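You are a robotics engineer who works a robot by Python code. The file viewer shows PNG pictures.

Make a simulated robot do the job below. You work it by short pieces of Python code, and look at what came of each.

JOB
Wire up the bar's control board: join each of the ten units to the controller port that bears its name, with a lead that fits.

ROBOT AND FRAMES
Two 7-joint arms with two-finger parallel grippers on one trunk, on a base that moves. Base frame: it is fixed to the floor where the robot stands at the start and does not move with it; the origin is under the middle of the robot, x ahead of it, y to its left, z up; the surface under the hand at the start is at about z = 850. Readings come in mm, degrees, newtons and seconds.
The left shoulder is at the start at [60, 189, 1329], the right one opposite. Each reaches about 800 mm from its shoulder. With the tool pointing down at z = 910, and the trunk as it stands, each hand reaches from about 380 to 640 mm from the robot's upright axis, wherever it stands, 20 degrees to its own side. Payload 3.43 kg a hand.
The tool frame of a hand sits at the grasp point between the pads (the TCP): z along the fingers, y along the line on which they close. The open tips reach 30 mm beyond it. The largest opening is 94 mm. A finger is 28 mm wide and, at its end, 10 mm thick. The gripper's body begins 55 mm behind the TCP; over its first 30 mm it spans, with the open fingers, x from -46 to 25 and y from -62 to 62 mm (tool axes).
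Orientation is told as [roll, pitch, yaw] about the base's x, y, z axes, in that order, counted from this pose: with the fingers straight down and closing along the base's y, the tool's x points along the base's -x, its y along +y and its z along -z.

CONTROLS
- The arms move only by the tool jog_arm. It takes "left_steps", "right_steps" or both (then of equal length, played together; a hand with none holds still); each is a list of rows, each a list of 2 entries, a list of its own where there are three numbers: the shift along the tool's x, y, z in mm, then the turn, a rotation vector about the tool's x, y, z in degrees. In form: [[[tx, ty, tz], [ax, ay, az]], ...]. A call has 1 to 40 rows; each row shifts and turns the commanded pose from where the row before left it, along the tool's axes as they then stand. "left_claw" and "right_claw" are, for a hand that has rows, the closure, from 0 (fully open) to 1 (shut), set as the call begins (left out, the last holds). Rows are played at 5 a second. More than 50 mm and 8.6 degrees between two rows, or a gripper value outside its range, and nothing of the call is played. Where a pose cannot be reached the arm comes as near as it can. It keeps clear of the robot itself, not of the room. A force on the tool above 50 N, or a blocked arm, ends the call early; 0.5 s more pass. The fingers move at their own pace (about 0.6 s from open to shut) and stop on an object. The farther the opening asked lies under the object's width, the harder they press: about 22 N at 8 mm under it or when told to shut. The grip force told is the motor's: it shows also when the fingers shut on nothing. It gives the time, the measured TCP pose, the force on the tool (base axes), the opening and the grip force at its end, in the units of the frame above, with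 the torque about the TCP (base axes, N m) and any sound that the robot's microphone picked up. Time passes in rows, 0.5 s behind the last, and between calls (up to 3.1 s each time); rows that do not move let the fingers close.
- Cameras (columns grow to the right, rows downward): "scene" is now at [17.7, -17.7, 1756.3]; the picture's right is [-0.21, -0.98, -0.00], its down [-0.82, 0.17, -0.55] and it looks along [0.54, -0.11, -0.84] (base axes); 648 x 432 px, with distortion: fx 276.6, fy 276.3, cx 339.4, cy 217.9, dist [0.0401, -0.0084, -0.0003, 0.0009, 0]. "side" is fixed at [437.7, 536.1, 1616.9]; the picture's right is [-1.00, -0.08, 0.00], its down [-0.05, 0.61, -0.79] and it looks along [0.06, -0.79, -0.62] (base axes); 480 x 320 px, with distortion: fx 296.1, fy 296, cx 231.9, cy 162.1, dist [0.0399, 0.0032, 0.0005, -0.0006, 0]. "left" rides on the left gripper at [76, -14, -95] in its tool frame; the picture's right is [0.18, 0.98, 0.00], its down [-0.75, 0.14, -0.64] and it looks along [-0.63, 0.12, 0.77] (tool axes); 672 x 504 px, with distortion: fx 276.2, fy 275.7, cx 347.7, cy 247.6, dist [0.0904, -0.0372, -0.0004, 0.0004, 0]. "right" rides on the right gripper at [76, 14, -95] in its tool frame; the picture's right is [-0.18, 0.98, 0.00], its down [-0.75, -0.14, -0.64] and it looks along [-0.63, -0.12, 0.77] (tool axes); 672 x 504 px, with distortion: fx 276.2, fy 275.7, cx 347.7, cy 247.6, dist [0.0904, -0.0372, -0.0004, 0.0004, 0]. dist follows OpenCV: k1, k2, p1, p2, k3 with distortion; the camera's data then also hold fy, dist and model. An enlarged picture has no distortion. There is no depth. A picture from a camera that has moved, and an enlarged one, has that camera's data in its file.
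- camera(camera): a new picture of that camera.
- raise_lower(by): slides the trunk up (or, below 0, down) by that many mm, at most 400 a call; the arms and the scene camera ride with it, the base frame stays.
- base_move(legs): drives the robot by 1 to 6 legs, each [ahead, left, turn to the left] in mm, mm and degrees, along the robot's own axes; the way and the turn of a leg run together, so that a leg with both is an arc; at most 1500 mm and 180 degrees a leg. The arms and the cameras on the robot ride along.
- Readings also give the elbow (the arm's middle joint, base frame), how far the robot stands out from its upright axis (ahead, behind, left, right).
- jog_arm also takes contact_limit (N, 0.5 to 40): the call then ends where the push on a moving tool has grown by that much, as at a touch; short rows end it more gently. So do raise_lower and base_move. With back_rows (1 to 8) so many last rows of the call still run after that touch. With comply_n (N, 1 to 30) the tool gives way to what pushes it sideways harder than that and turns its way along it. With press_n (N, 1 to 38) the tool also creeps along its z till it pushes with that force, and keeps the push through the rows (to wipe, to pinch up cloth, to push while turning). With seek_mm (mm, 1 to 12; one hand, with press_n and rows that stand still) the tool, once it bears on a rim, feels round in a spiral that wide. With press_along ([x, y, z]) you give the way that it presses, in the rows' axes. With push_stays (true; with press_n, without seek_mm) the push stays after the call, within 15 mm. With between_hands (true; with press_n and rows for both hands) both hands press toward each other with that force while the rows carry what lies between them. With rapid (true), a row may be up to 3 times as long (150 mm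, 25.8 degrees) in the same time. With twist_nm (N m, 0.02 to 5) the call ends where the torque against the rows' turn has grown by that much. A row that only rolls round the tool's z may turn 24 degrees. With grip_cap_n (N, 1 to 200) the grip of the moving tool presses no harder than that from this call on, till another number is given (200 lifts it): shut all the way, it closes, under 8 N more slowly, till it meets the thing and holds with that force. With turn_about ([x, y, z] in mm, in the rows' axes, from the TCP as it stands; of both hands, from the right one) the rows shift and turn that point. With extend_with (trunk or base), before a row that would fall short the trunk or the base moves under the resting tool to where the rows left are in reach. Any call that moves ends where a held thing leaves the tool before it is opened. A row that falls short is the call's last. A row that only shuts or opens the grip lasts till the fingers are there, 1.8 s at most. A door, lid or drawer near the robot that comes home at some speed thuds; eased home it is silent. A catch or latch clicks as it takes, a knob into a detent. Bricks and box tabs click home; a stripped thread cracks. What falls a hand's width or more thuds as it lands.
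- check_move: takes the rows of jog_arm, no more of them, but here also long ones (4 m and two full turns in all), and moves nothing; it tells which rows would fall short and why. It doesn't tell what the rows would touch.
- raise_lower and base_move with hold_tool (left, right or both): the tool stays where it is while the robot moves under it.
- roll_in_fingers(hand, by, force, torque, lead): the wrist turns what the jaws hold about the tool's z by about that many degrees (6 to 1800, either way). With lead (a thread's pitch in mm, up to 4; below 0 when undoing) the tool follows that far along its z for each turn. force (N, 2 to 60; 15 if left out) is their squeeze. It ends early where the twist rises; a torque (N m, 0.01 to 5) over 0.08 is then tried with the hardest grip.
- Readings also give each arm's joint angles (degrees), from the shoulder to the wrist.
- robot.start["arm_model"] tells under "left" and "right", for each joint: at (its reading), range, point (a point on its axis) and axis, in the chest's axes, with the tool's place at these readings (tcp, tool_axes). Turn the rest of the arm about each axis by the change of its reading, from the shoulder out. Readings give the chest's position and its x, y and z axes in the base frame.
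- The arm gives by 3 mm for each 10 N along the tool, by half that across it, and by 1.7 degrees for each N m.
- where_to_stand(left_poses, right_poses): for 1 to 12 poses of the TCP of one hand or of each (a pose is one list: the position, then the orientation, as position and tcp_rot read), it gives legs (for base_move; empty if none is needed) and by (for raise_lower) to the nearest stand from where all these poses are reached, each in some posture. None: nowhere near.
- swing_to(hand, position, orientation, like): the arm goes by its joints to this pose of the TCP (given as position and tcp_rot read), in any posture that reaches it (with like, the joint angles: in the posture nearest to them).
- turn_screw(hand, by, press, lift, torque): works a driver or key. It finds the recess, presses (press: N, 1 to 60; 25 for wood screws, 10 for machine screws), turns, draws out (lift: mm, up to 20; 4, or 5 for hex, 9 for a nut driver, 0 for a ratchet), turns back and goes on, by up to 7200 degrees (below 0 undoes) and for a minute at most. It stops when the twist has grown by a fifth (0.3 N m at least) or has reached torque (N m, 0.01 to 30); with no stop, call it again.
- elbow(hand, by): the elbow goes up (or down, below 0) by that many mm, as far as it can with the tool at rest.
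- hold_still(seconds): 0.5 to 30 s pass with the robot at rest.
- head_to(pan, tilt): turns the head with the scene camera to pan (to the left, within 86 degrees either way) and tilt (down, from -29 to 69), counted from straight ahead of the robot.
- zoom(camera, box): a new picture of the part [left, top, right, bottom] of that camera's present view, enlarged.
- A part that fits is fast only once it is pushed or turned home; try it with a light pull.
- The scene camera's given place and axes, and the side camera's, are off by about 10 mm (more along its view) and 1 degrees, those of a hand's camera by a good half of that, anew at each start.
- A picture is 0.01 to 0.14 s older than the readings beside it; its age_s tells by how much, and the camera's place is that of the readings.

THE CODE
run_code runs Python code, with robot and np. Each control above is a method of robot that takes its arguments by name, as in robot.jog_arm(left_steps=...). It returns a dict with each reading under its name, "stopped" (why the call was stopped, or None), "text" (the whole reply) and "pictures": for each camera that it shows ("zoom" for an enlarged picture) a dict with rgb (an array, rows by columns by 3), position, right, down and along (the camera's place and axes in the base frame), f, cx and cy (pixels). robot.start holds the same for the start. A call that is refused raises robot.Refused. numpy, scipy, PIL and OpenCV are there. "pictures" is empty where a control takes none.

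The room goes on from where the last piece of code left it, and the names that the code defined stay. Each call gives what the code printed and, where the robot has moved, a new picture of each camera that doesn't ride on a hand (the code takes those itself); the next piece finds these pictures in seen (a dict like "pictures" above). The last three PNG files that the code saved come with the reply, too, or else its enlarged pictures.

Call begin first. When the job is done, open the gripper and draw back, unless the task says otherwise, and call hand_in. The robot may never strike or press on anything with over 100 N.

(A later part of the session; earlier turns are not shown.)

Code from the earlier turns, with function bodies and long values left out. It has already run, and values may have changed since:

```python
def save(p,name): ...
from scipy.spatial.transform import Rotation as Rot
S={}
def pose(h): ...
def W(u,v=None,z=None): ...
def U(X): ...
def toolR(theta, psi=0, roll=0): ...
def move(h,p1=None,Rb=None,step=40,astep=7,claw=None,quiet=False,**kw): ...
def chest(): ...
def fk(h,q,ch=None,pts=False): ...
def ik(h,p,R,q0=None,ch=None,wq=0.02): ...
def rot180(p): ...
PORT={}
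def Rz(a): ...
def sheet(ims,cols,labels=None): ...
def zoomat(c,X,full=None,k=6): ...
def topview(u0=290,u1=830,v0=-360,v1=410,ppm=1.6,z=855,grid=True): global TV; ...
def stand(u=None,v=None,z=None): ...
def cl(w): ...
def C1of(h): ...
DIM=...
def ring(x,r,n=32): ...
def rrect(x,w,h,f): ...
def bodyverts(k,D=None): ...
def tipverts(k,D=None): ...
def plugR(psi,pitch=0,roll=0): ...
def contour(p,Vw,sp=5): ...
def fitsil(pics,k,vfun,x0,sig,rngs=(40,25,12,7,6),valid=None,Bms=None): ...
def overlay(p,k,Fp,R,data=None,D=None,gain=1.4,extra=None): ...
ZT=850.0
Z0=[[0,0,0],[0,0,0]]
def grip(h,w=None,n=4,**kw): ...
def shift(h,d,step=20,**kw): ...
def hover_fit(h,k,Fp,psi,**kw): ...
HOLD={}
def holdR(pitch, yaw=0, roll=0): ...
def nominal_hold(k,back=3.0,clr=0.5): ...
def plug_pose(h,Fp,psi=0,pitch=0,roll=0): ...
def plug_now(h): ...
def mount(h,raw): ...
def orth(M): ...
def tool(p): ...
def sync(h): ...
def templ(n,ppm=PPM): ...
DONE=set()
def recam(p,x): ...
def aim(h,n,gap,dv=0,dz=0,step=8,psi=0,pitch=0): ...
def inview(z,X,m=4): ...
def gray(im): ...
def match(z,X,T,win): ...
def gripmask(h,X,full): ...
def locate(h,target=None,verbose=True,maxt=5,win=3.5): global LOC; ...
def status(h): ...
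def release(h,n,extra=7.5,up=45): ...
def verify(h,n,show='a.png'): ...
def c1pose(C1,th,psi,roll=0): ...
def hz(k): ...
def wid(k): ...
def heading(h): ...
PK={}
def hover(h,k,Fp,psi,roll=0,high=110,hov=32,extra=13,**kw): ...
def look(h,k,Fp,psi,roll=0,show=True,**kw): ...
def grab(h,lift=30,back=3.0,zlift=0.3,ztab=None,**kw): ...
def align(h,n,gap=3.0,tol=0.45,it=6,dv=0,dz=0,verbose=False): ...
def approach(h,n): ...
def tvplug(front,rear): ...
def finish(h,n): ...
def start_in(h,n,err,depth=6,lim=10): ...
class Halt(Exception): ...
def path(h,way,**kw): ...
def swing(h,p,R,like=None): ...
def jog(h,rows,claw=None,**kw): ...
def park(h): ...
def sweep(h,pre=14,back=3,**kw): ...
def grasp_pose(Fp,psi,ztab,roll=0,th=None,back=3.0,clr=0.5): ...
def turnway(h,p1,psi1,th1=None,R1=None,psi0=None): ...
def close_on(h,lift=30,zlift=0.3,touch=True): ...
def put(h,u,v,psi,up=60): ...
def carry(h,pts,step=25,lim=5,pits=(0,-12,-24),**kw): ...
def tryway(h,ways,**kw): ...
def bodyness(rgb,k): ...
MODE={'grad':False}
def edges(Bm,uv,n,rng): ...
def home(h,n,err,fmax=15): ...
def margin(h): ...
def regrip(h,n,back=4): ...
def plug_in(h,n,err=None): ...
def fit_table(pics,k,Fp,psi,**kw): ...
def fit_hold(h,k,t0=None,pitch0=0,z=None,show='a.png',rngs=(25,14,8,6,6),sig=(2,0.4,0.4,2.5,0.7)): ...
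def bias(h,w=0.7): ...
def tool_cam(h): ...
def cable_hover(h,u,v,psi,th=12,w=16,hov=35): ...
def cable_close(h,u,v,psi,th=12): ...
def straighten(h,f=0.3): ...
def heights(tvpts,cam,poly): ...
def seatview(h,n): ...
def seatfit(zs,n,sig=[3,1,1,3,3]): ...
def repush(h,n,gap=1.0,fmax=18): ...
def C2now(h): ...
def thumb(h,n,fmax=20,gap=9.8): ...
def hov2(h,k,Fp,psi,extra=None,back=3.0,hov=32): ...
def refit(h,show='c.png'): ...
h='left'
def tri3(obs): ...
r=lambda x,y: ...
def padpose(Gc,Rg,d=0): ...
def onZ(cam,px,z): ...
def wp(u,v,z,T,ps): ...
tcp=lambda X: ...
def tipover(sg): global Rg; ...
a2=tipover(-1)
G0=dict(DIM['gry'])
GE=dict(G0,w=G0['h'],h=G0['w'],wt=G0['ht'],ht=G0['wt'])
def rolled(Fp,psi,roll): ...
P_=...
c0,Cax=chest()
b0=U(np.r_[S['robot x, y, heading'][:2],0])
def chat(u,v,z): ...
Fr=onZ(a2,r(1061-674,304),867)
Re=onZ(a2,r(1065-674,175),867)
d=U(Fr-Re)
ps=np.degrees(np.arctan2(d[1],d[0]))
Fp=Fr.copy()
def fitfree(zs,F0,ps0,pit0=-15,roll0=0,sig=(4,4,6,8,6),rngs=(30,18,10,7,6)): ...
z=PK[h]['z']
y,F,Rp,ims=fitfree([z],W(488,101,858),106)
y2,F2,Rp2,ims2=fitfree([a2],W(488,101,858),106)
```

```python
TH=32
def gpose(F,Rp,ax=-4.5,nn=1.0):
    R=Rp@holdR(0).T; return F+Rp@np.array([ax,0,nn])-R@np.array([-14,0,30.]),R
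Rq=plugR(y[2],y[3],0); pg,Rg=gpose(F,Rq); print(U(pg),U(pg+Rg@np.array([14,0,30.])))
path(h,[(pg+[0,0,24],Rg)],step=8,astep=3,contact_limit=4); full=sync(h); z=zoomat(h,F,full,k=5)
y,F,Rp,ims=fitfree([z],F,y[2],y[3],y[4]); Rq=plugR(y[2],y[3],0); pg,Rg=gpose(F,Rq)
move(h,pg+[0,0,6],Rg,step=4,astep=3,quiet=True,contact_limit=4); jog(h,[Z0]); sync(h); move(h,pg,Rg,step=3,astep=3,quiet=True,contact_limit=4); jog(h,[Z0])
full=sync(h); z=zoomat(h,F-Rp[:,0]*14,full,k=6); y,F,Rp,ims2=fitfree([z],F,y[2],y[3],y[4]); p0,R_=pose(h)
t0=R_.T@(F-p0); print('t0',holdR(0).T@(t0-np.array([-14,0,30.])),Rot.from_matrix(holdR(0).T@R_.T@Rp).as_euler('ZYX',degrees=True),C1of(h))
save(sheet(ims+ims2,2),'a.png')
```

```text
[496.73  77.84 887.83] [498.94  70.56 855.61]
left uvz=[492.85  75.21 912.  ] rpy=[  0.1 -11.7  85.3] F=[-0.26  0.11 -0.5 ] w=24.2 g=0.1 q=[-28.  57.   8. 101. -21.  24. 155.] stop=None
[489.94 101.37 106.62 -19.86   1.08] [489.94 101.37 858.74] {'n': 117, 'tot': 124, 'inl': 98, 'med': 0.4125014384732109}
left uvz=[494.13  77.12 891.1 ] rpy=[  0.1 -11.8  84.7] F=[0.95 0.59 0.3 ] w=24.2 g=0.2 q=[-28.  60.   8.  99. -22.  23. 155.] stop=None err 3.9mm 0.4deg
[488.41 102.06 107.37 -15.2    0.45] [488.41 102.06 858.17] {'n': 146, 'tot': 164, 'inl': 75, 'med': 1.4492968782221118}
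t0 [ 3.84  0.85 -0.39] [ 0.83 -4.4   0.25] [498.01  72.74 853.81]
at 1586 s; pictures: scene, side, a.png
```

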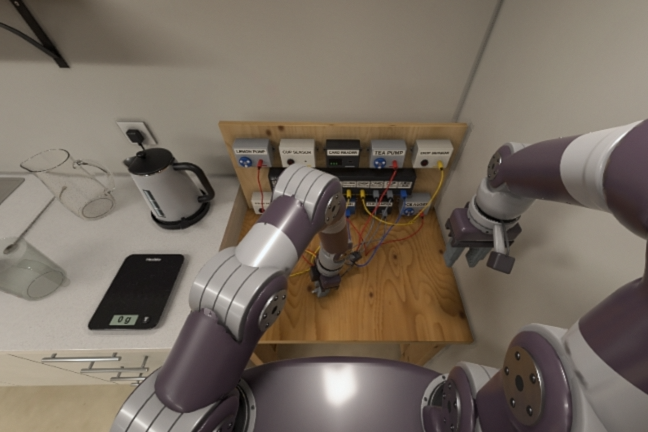

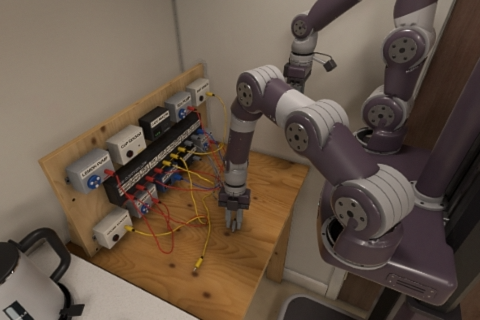

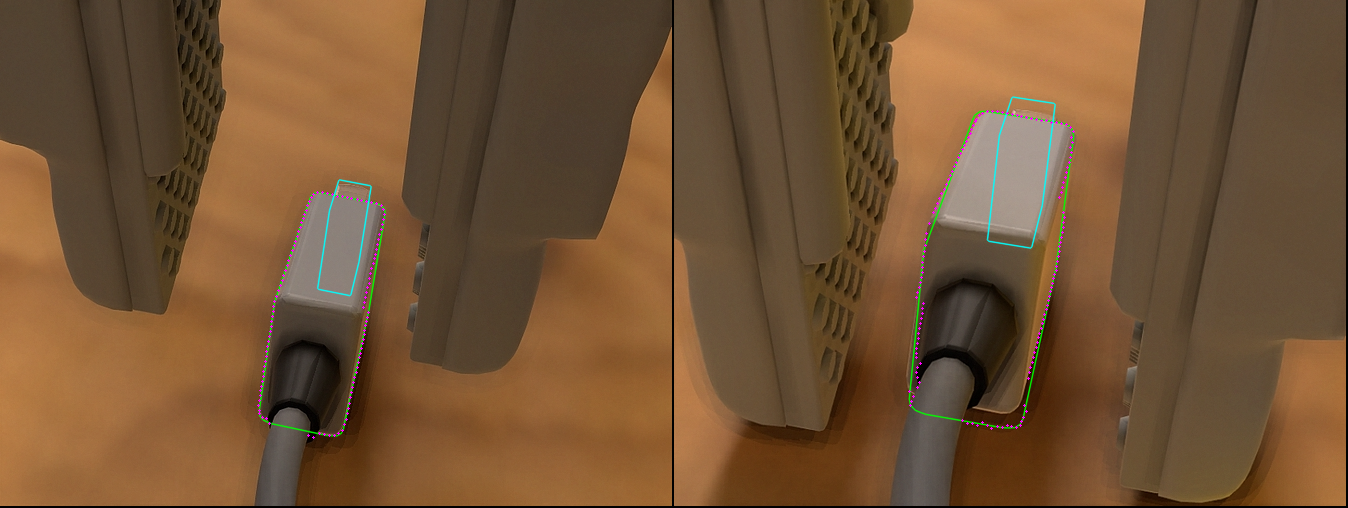

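```python
y,F,Rp,ims2=fitfree([z],W(489,101.5,858),106.6,-20,1,rngs=(8,7,6,6)); p0,R_=pose(h)
t0=R_.T@(F-p0); e0=Rot.from_matrix(holdR(0).T@R_.T@Rp).as_euler('ZYX',degrees=True); print('t0',holdR(0).T@(t0-np.array([-14,0,30.])),e0)
grip(h,n=6); print(S['left_width'],S['left_grasp_force'],U(S['left_force']))
shift(h,[0,0,30],step=8,contact_limit=5)
im=fit_hold(h,'gry',t0=t0,pitch0=-e0[1],show=None,rngs=(10,8,6,6),sig=(1.0,0.4,0.6,2.0,0.7)); print(holdR(0).T@(HOLD[h]['t']-np.array([-14,0,30.])),margin(h))
save(sheet(ims2+[im],2),'a.png')
```

```text
[489.12 100.77 106.78 -20.85   1.94] [489.12 100.77 858.87] {'n': 148, 'tot': 159, 'inl': 130, 'med': 0.3453575962666977}
t0 [ 2.25  0.54 -0.2 ] [0.26 1.25 1.93]
9.2 22.1 [ 0.09  0.58 -0.1 ]
hold vs nominal (axial,lat,up) [-0.24 -0.65  6.5 ] pitch,yaw,roll [-1.2   0.09 -0.37] {'n': 79, 'tot': 159, 'inl': 46, 'med': 1.0213111939332553}
[ 2.76 -0.65 -0.31] 2.7665611243387147
at 1589 s; pictures: scene, side, a.png
```

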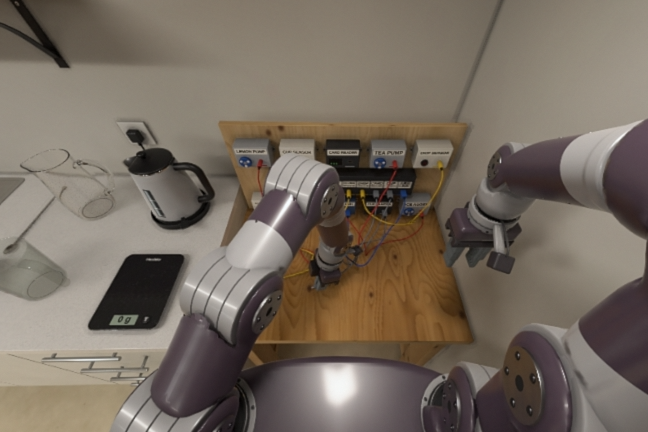

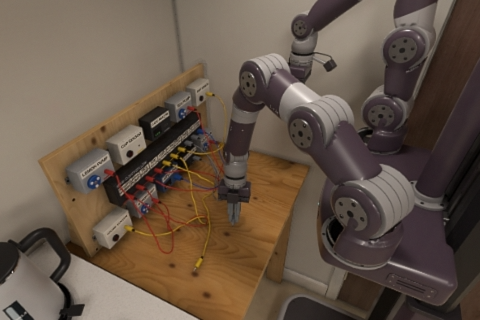

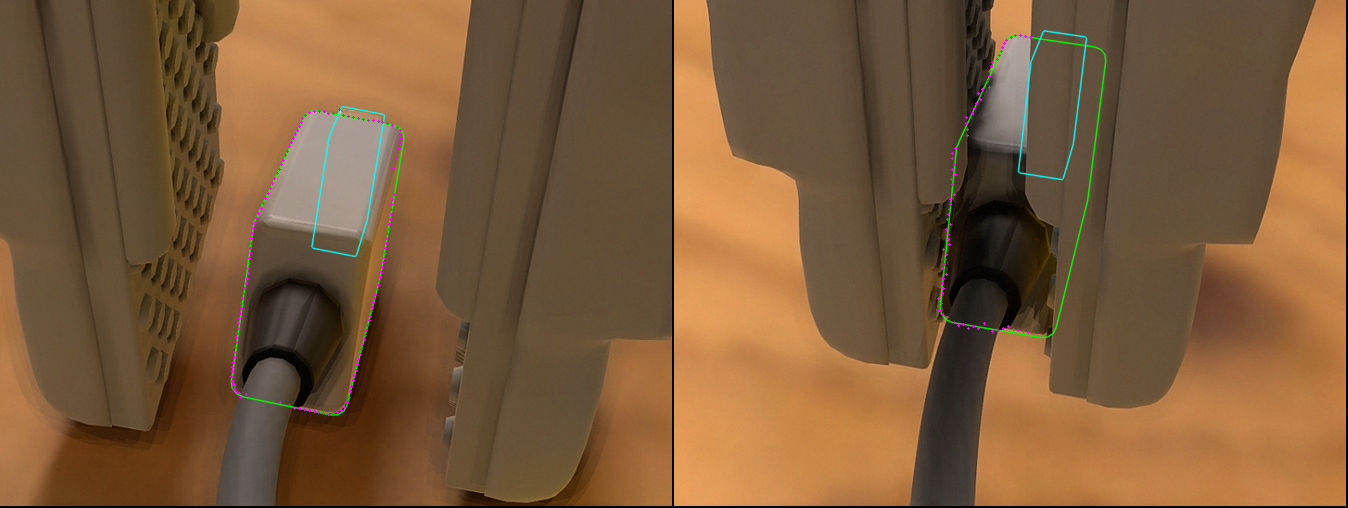

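```python
straighten(h); H=HOLD[h]; H['t']=H['t']+holdR(0)@np.array([0,0.25,0])
carry(h,[(490,115,950,90),(520,100,1020,45),(545,60,1075,0)],step=18,lim=4,pits=(-15,0,-25))
stand(170,35,1210)
print(U(plug_now(h)[0]),S['left_joint angles'],U(S['left_force']))
Hedge=dict(HOLD[h])
p1,R1=plug_pose(h,W(650,10,1115),0,0,-90)
q0=np.array(S['left_joint angles']); q1,e=ik(h,p1,R1,[-3,35,22,115,-60,-88,92]); print(q0,q1,e)
p0,Ra=pose(h); way=[]
for f in np.linspace(0.2,1,5):
    p,R=fk(h,q0+(q1-q0)*f); way.append((p,R)); print(U(p+R@Hedge['t']).round(0),U(R[:,2]).round(2))
```

```text
left uvz=[ 514.82   57.93 1093.1 ] rpy=[  0.3 -32.9 -21.6] F=[ 0.39 -0.71 -0.5 ] w=9.2 g=22.1 q=[ -34.   12.   28.  119. -108.   19.  138.] stop=None
stand [171.68  31.72   0.  ] -21.5 chest z 1211.0
[ 618.23   60.13 1041.09] [-33.8, 11.7, 27.1, 119.0, -107.9, 18.7, 138.4] [ 0.15 -0.37 -0.2 ]
[ -33.8   11.7   27.1  119.  -107.9   18.7  138.4] [ -4.73  35.25  26.23 120.06 -52.08 -90.86  88.69] 0.0027102924773708867
[562.  41. 985.] [ 0.23 -0.19 -0.95]
[531.   0. 977.] [ 0.05 -0.48 -0.88]
[ 543.  -36. 1006.] [ 0.08 -0.76 -0.65]
[ 592.  -38. 1057.] [ 0.28 -0.9  -0.33]
[ 650.   10. 1115.] [ 0.55 -0.84 -0.  ]
at 1601 s; pictures: scene, side
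```

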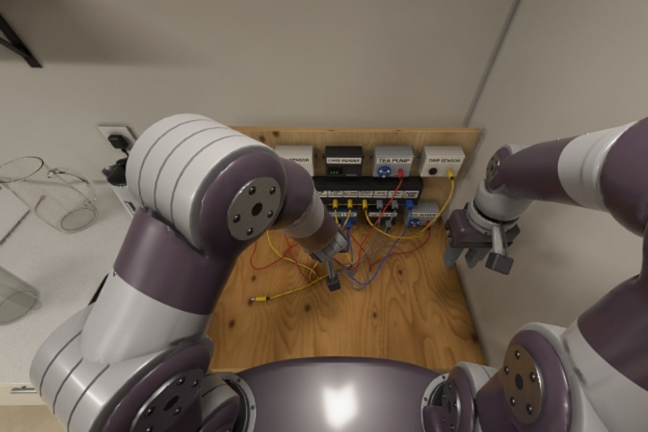

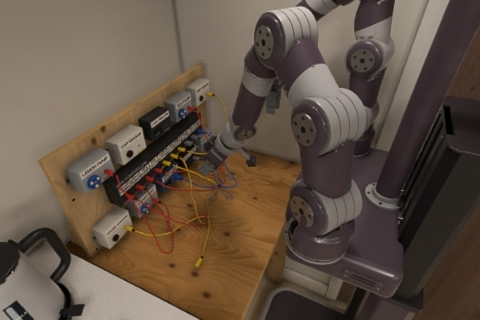

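```python
ways=[[plug_pose(h,W(u,v,1090),ps_,pt,-15),plug_pose(h,W(u+10,v-10,1105),ps_/2,pt/2,-55),plug_pose(h,W(655,10,1118),0,0,-90)] for u,v,ps_,pt in((625,45,0,0),(625,45,0,-12),(625,45,0,12),(640,70,-10,0))]
tryway(h,ways,step=15,astep=4,contact_limit=4)
print(U(plug_now(h)[0]),U(np.array(S['left_elbow'])))
HOLD[h]=dict(Hedge); dp=refit(h)
```

```text
left uvz=[ 624.38   28.13 1116.9 ] rpy=[-89.8   0.1  11.3] F=[ 0.13 -0.59 -0.8 ] w=9.2 g=21.7 q=[ -5.  14.  59.  97. -53. -84.  98.] stop=None
[ 655.25   10.36 1117.16] [ 432.08  205.57 1379.6 ]
hold vs nominal (axial,lat,up) [-1.45 -0.69  6.85] pitch,yaw,roll [-0.51  0.27 -0.41] {'n': 62, 'tot': 162, 'inl': 32, 'med': 1.3765020164306072}
hold unchanged 0.6837977543897034
at 1607 s; pictures: scene, side, c.png
```

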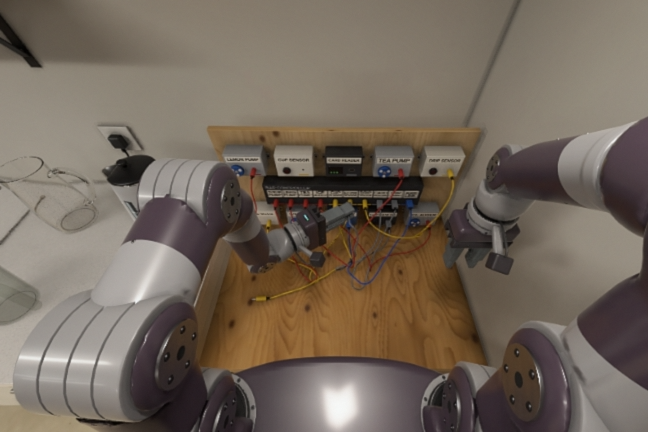

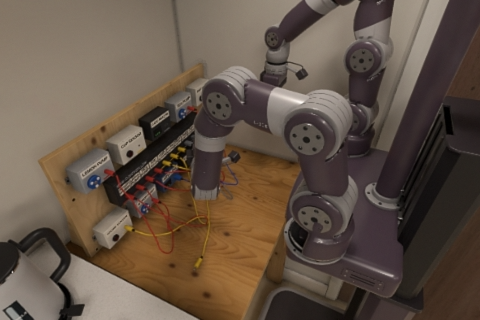

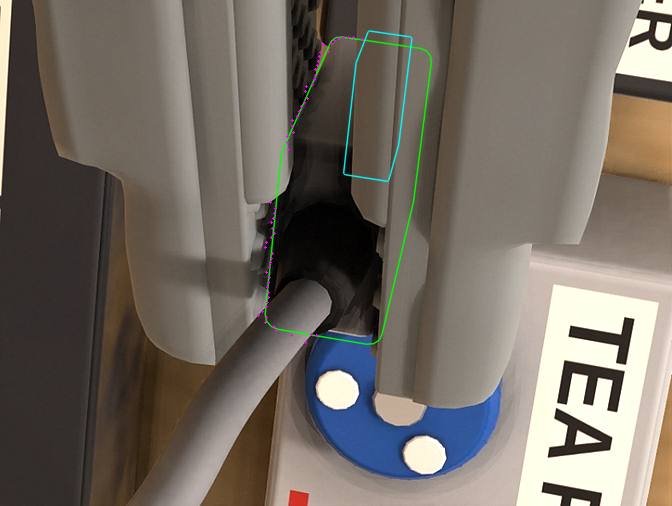

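```python
DIM['gry']=G0
HOLD[h]=dict(Hedge); HOLD[h]['R']=Hedge['R']@Rot.from_euler('x',90,degrees=True).as_matrix()
path(h,[plug_pose(h,W(725,-2,1120))],step=10,contact_limit=4)
err=approach(h,'uCARD')
c=zoomat('scene',PORT['uCARD']+W(-15,0,0),k=6); c2=zoomat('scene',W(720,110,1120),k=3); d=zoomat('right',PORT['uCARD']+W(-15,0,0),k=6)
save(sheet([np.clip(x*1.5,0,255).astype(np.uint8) for x in(c['rgb'],c2['rgb'],rot180(d),rot180(zoomat(h,PORT['uCARD'],k=4)))],2),'a.png')
```

```text
left uvz=[ 694.6    16.22 1119.1 ] rpy=[-90.1  -0.3  11.6] F=[ 0.04  0.98 -0.8 ] w=9.2 g=22.5 q=[ -6.  24.  52.  85. -52. -78. 105.] stop=None
left uvz=[ 723.16   14.81 1118.2 ] rpy=[-89.7   0.   11.5] F=[ 0.32 -0.52  0.3 ] w=9.2 g=21.9 q=[ -6.  28.  48.  80. -54. -75. 109.] stop=None
loc 154/158/223 rms 0.05 corr [0.14 0.11 0.05] [-0.17 -0.74 -0.64] sd [0.06 0.03 0.03] | tip-port [-18.67  -1.69  -2.04] ypr [ 0.06 -0.21  0.03]
aligned 1 n 148 sd [0.06 0.03 0.03] [-3.95  0.15 -0.12] [ 0.06 -0.25  0.03]
at 1614 s; pictures: scene, side, a.png
```

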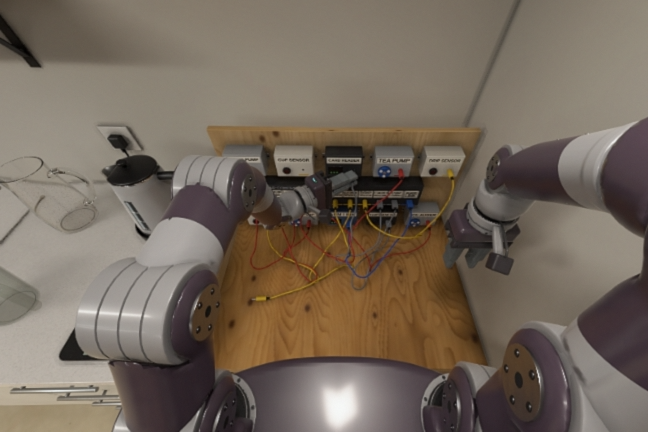

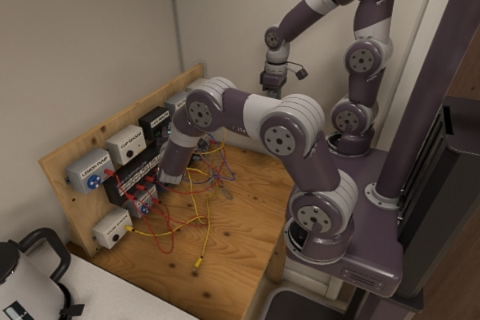

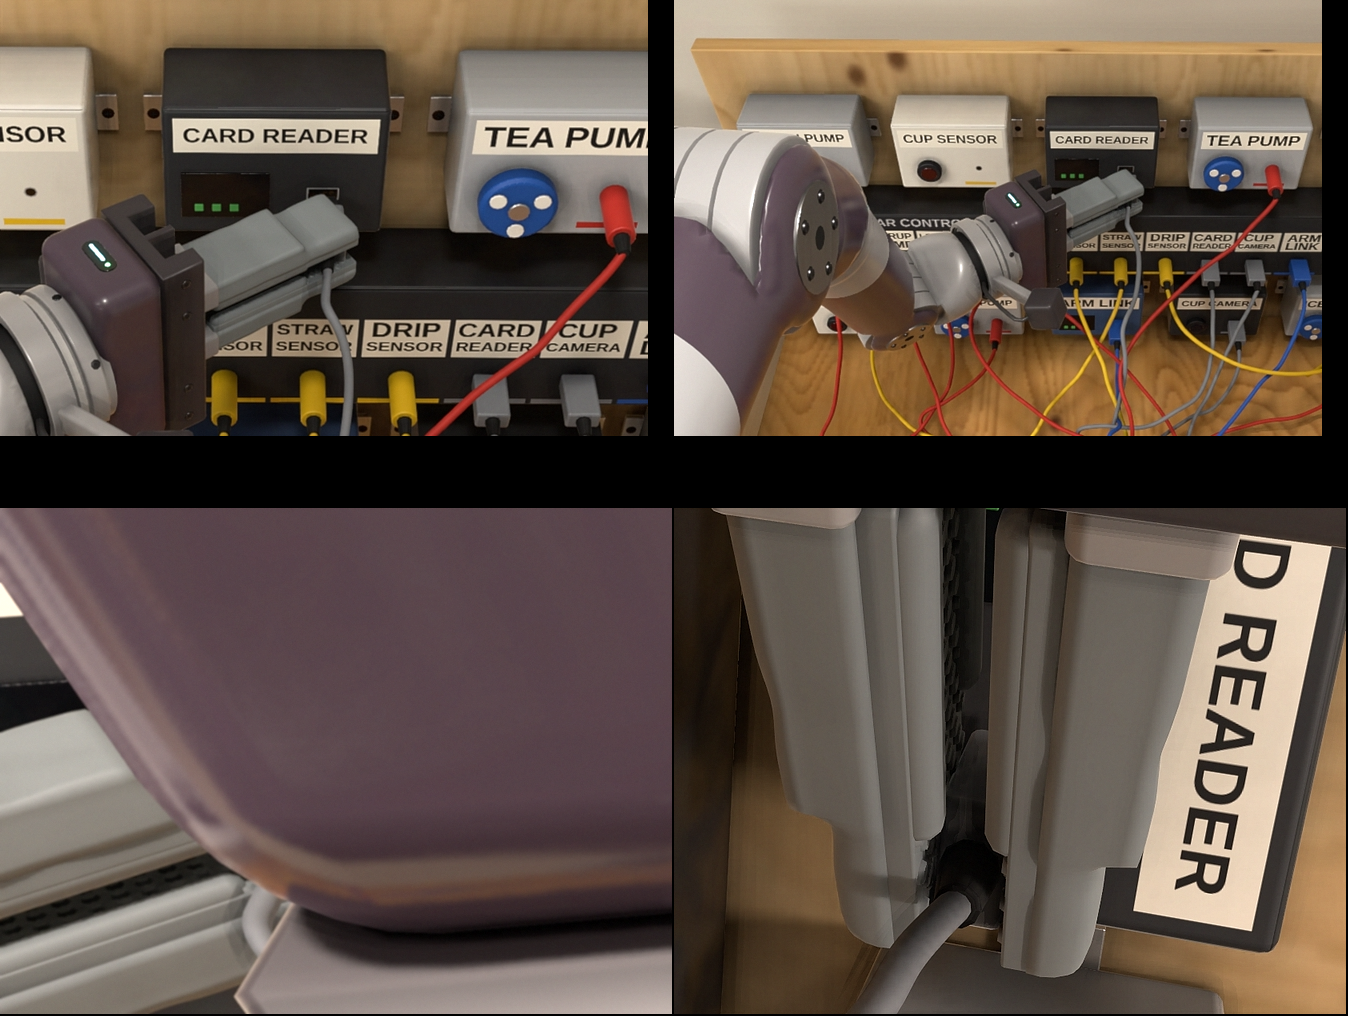

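```python
err=start_in(h,'uCARD',err,depth=5,lim=8)
if err[0]>2.2:
    snap,err=home(h,'uCARD',err); print(snap,err)
```

```text
start [ 1.66  0.54 -0.2 ] F [-3.05 -1.   -1.  ] stopped False n 147
at 1616 s; pictures: scene, side, 3910_zoom.png, 3911_zoom.png, 3912_zoom.png
```

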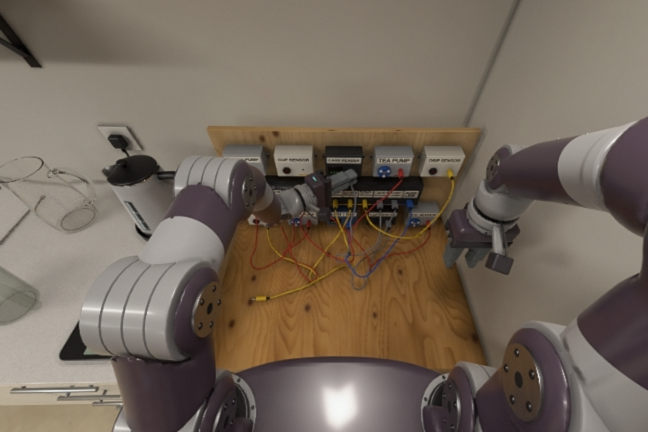

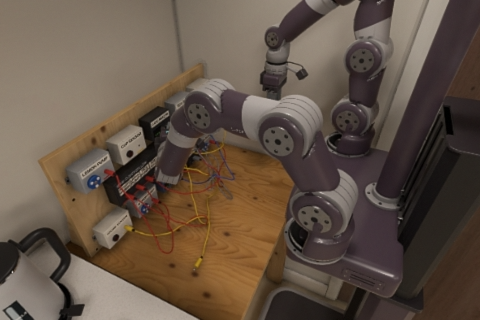

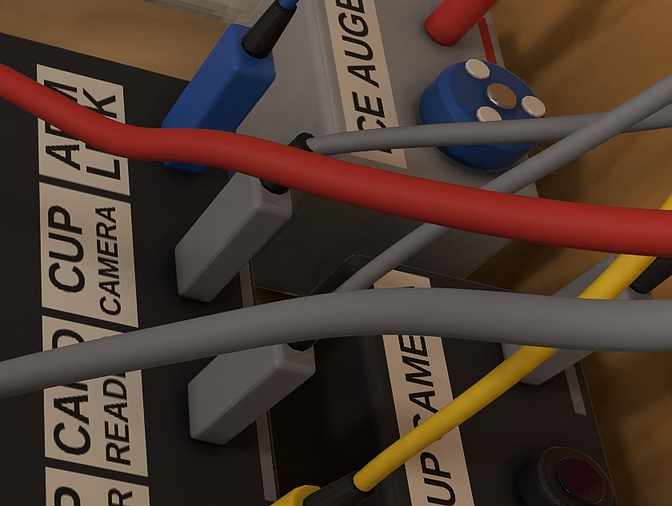

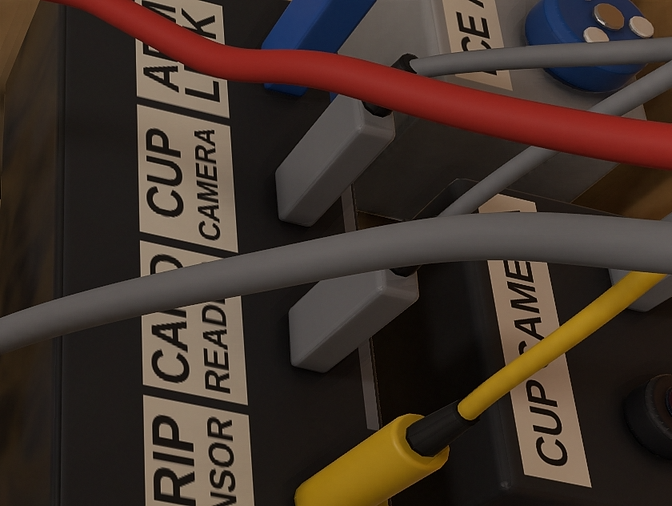

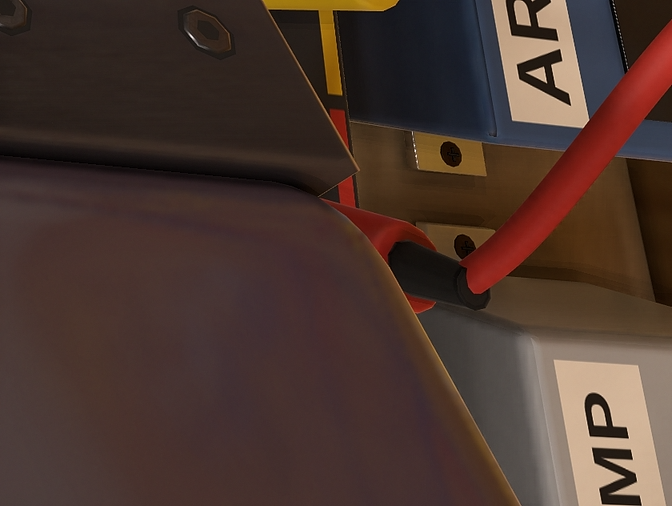

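```python
for i in range(2):
    r_=shift(h,W(2,0,0),step=1,contact_limit=6); jog(h,[Z0,Z0]); err=locate(h,'uCARD',verbose=False,maxt=3); print(err,U(S['left_mean force']),'snap' in r_['text'])
save(np.clip(zoomat('scene',PORT['uCARD']+W(-15,0,0),k=6)['rgb']*1.5,0,255).astype(np.uint8),'a.png')
```

```text
[ 2.79  0.27 -0.19] [-5.71  1.75  0.18] False
[ 3.25  0.18 -0.17] [-8.11  0.8  -0.99] False
at 1618 s; pictures: scene, side, a.png
```

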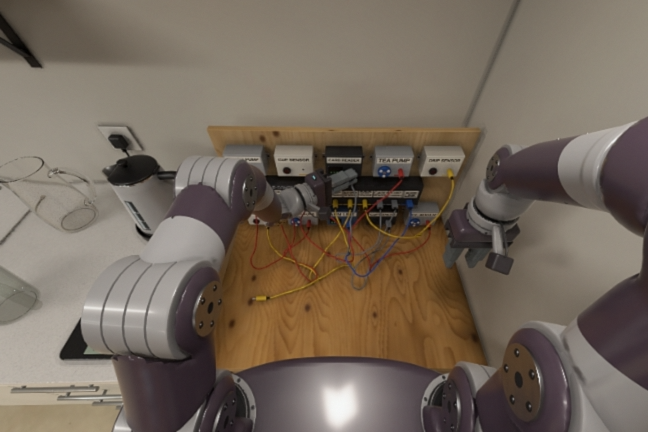

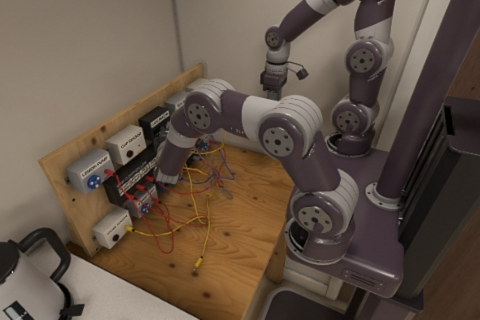

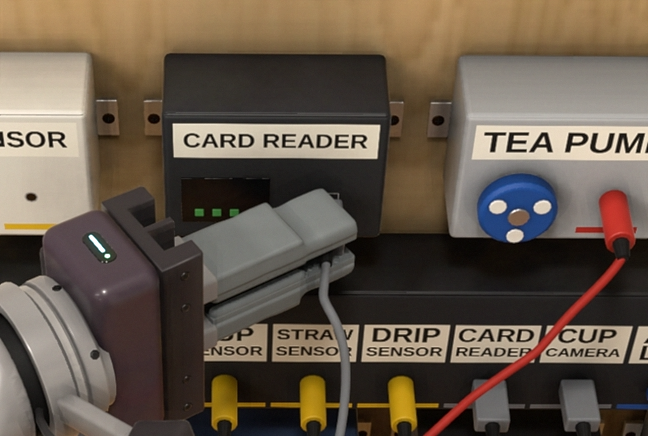

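```python
snap,err=home(h,'uCARD',err); print(snap,err)
save(np.clip(zoomat('scene',PORT['uCARD']+W(-15,0,0),k=6)['rgb']*1.5,0,255).astype(np.uint8),'a.png')
```

```text
push [ 4.61  0.05 -0.24] F [-11.53   1.1   -0.2 ] snap False
  >> heard: snap
  push [ 8.64  0.22 -0.2 ] F [-14.06   1.49   1.2 ] snap True
  push [ 8.59  0.19 -0.18] F [-16.38   0.57   0.2 ] snap True
True [ 8.59  0.19 -0.18]
at 1622 s; pictures: scene, side, a.png
```

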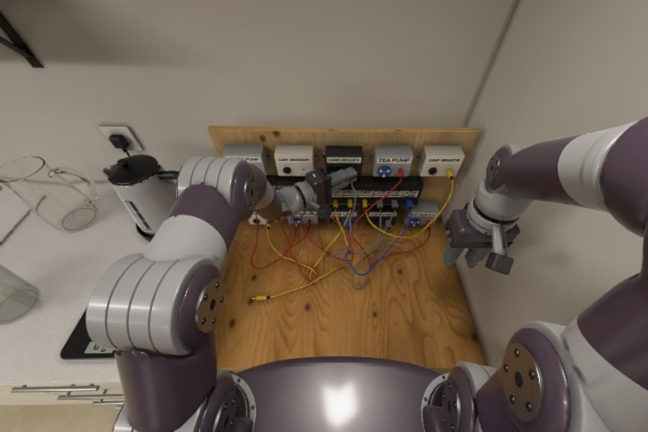

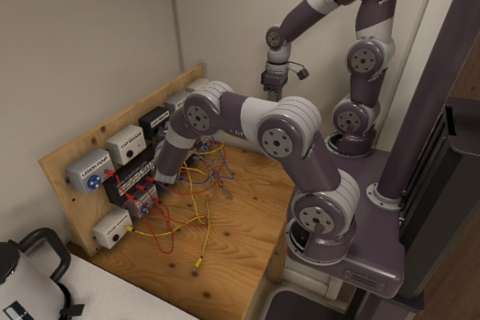

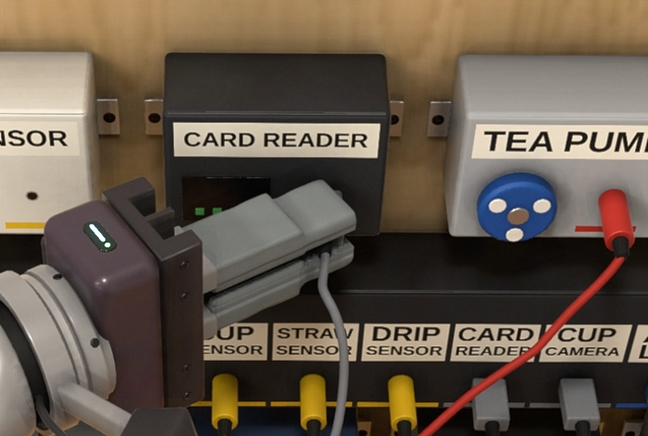

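```python
F_=U(S['left_force']); shift(h,W(min(0,F_[0])*0.25,0,0),step=1); status(h)
grip(h,18,n=4); R=pose(h)[1]
shift(h,-R[:,2]*8+W(-1,0,0),step=2,contact_limit=4); shift(h,-R[:,2]*42,step=6,contact_limit=4); status(h)
HOLD.pop(h); DONE.add('uCARD'); TH=27; grip(h,36,n=3)
im=verify(h,'uCARD',show=None); c=np.clip(zoomat('scene',PORT['uCARD']+W(-15,0,0),k=6)['rgb']*1.5,0,255).astype(np.uint8)
save(sheet([im,c],2),'a.png')
```

```text
F [-7.11  1.36 -1.  ] T [ 0.02 -0.02 -0.11] w 9.2 stop False
   F [-0.89  0.61 -0.7 ] T [-0.01 -0.01 -0.02] w 18.1 stop False
seat uCARD [ 0.19 -0.11 -0.06 -0.7  -1.11] {'n': 119, 'tot': 137, 'inl': 69, 'med': 1.045794878498396}
at 1630 s; pictures: scene, side, a.png
```

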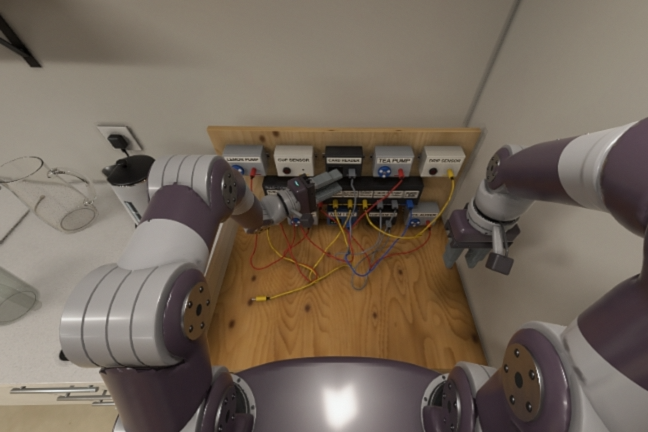

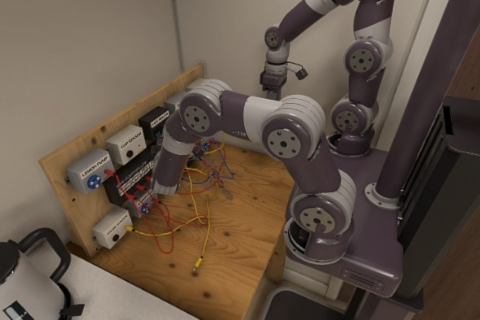

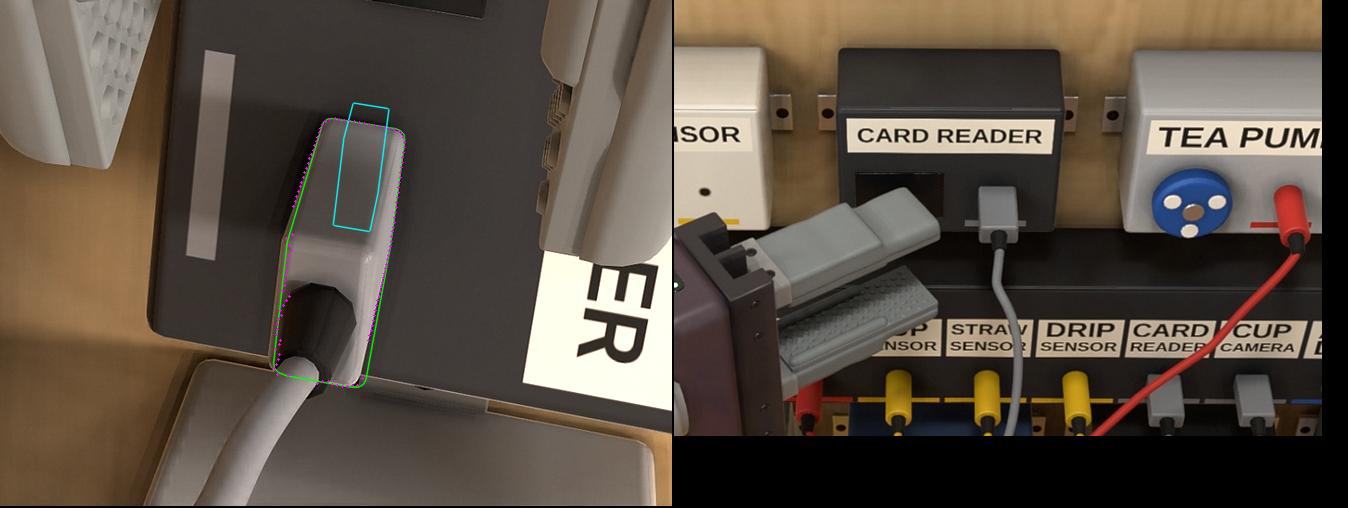

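```python
p,R=pose(h); print(U(p))
path(h,[(W(620,70,1135),R)],step=15,contact_limit=5)
ways=[[(W(580,80,1140),toolR(T,0,-45)),(W(560,vv,1130),toolR(T2,0,0))] for T,T2,vv in((32,27,100),(27,10,120),(20,0,150),(35,35,80))]
tryway(h,ways,step=25,astep=6)
park('left'); stand(100,35,1240)
M=topview(330,830,-340,400,1.7); save(M,'b.png')
```

```text
[ 725.24   56.02 1120.3 ]
left uvz=[ 620.42   71.77 1133.9 ] rpy=[-90.   -0.3  11.4] F=[-0.17  0.69 -0.3 ] w=35.7 g=0.0 q=[  4.  11.  56. 102. -62. -85.  99.] stop=None
  no: left hand would fall short: row 15, 16 (row 15: joint 4 at its end (1 is at the shoulder); short by 4.0 mm and 5.0 degrees; another posture of the arm
  no: left hand would fall short: row 14, 15, 16 (row 14: joint 7 at its end (1 is at the shoulder); short by 3.0 mm and 3.0 degrees; another posture of the
  no: left hand would fall short: row 15, 16, 17 (row 15: joint 7 at its end (1 is at the shoulder); short by 8.0 mm and 5.0 degrees; another posture of the
left uvz=[ 557.12   80.63 1130.9 ] rpy=[ -0.3 -34.9 -21.9] F=[ 0.52 -0.22  0.2 ] w=35.7 g=0.1 q=[-34.  14.  -8. 145.  84. -19. -55.] stop=None
left uvz=[ 480.5   322.68 1180.8 ] rpy=[  0.    0.2 -22. ] F=[-0.35 -0.46 -0.6 ] w=35.7 g=0.0 q=[ 22.   7. -15. 135.  -0.  53. -22.] stop=None
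stand [98.92 35.41  0.  ] -21.9 chest z 1240.9
at 1644 s; pictures: scene, side, b.png
```

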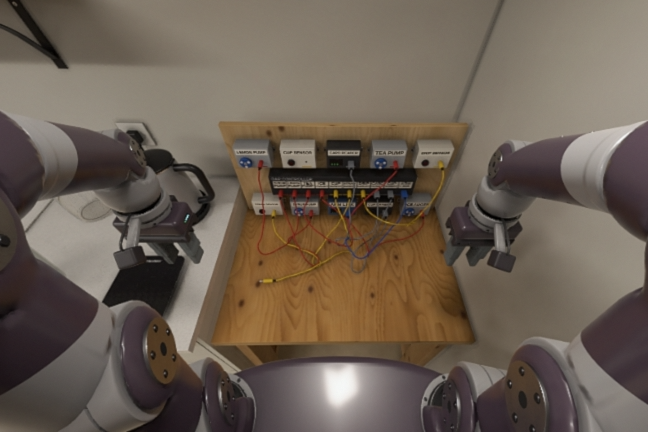

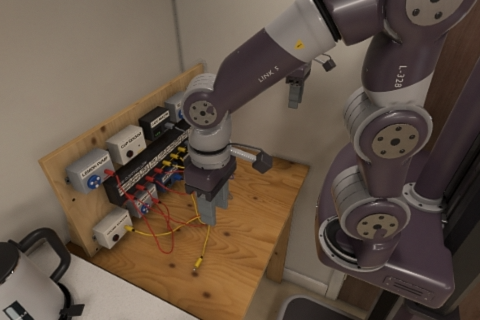

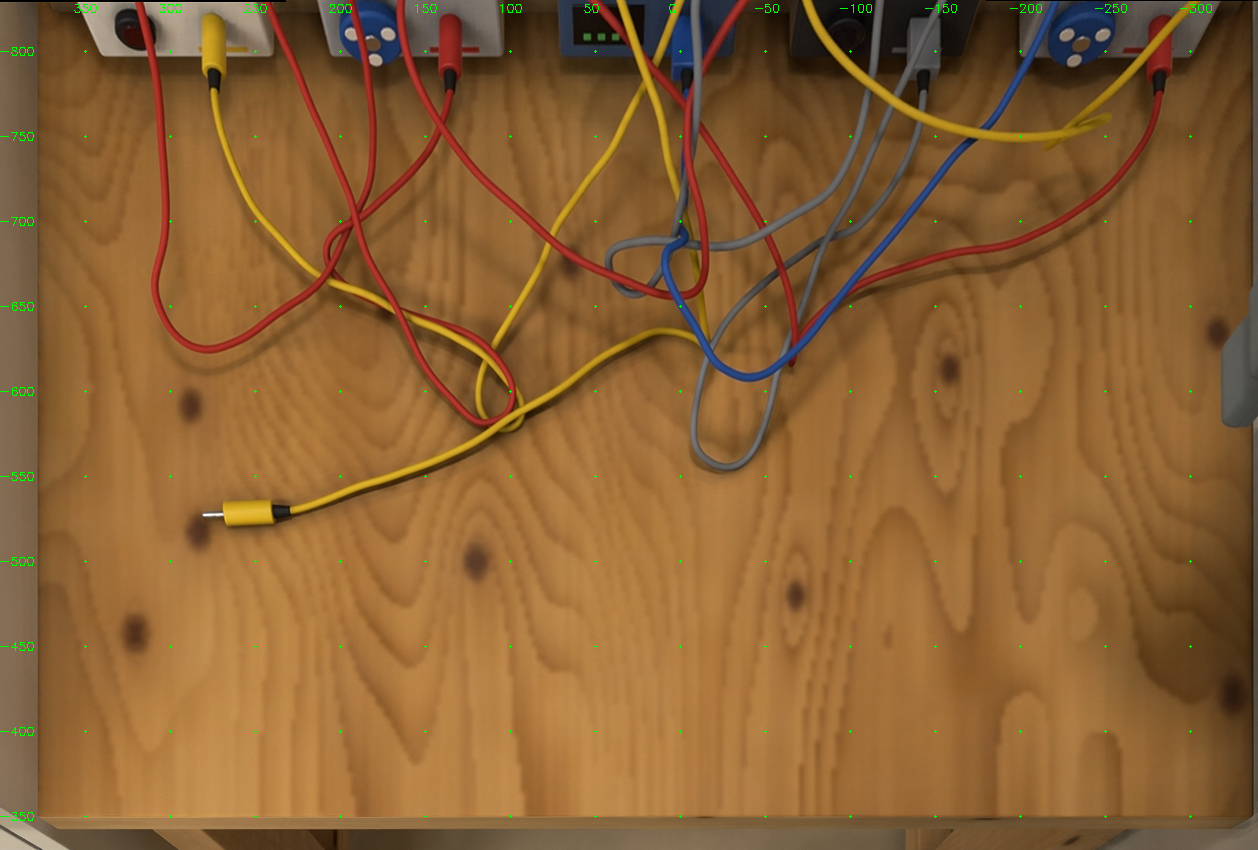

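```python
Fp,psi=tvplug((224,514),(273,512)); print(U(Fp),psi,TH,DIM['gry'])
h='left'; hov2(h,'yel',Fp,psi)
```

```text
[527.65 268.24 855.  ] 92.33730585912363 27 {'w': 17.05, 'h': 9.9, 'L': 27.7, 'wt': 12, 'ht': 4.5, 'Lt': 9.0}
left uvz=[530.37 240.4  913.  ] rpy=[ -0.3 -26.9  70.6] F=[-0.56  0.32  0.5 ] w=26.0 g=0.0 q=[-12.  51.  22.  94. -56.  32. 157.] stop=None
fit [528.12 266.1    0.08  92.97  -0.57] {'n': 102, 'tot': 102, 'inl': 79, 'med': 0.5731979828708686}
[528.12 266.1  856.46] 92.96876267686666 elbow [ 442.6  165.2 1352. ]
at 1649 s; pictures: scene, side, a.png
```

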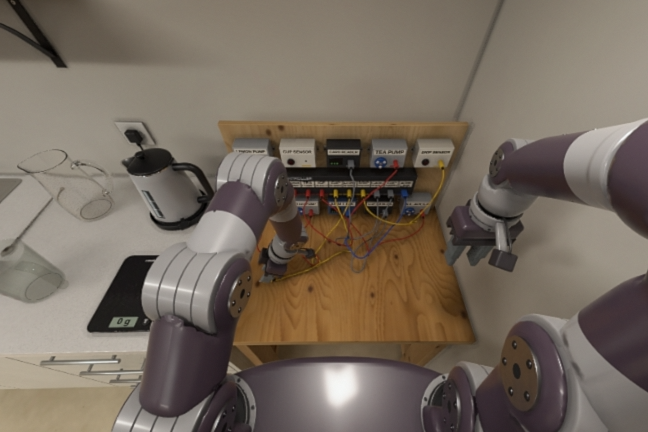

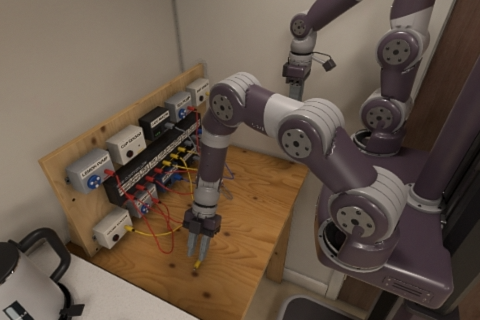

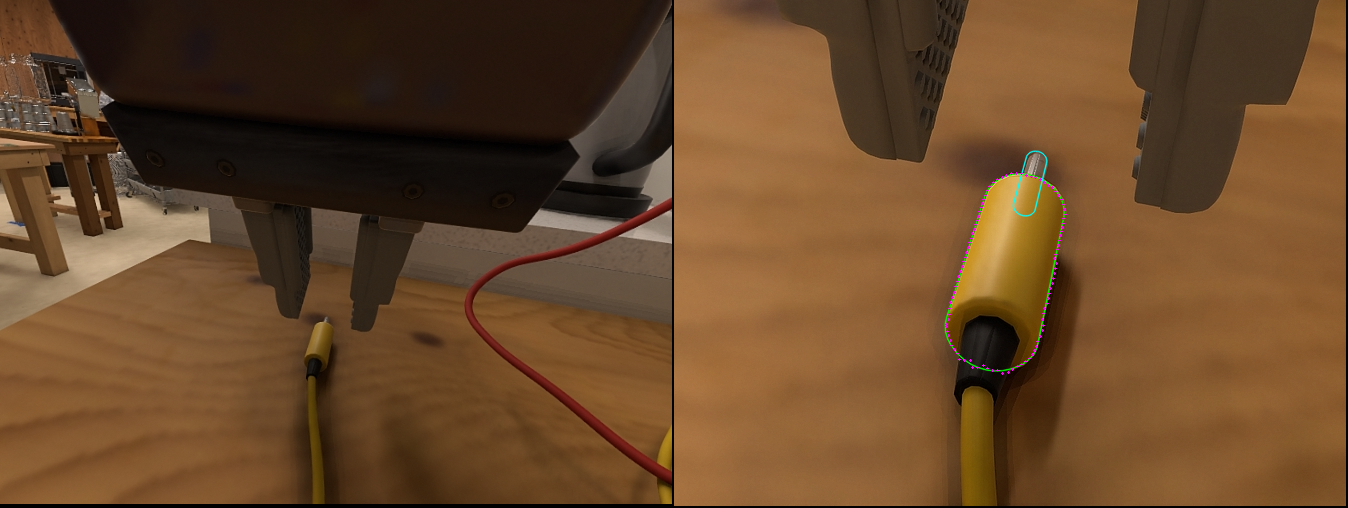

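```python
ok=grab(h,back=3); print(ok)
if ok:
    bias(h); straighten(h)
    carry(h,[(530,235,950,60),(560,180,1060,10)],step=18,lim=4)
    stand(145,35,1240)
    carry(h,[(670,140,1118,0),(715,130,1122,0)],step=12,lim=4); jog(h,[Z0]*3); print(U(S['left_mean force'])); refit(h)
```

```text
left uvz=[529.38 235.05 901.6 ] rpy=[  0.  -26.9  71.1] F=[0.32 0.02 0.  ] w=26.0 g=0.1 q=[-12.  53.  22.  93. -55.  32. 158.] stop=None err 3.4mm 0.1deg
fit [529.15 265.53   0.03  93.48  -0.73] {'n': 97, 'tot': 99, 'inl': 85, 'med': 0.7589922772890221}
  >> stopped in row 8 (left hand): touch
touch True [529.73 236.62 849.28]
hold vs nominal (axial,lat,up) [ 2.54 -1.1   0.88] pitch,yaw,roll [-0.24 -0.07  0.  ] {'n': 141, 'tot': 143, 'inl': 111, 'med': 0.7446238484984483}
grip 12.0 22.2 [ 0.57 -1.17 -0.6 ]
hold vs nominal (axial,lat,up) [ 2.44 -0.84  0.67] pitch,yaw,roll [-0.03 -0.51  0.  ] {'n': 83, 'tot': 144, 'inl': 64, 'med': 0.5803997755999171}
True
hold now [ 2.46 -0.84  0.66] margin 5.474748353522727
left uvz=[ 525.35  175.84 1088.7 ] rpy=[  0.6 -27.1 -11.6] F=[ 0.33  0.24 -0.1 ] w=12.0 g=21.6 q=[ -14.   10.   24.  124. -102.   12.  125.] stop=None
stand [146.67  40.15   0.  ] -22.1 chest z 1237.8
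left uvz=[ 681.32  130.12 1147.7 ] rpy=[  0.2 -27.1 -21.7] F=[-0.32 -0.02  0.1 ] w=12.0 g=22.2 q=[-14.  35. -13. 115. -22.  18.  33.] stop=None
[ 0.13 -0.23 -0.33]
hold vs nominal (axial,lat,up) [ 2.29 -0.55  0.48] pitch,yaw,roll [-0.8 -0.1  0. ] {'n': 85, 'tot': 143, 'inl': 66, 'med': 0.6972470984321475}
hold unchanged -0.768823306715179
at 1674 s; pictures: scene, side, a.png, c.png
```

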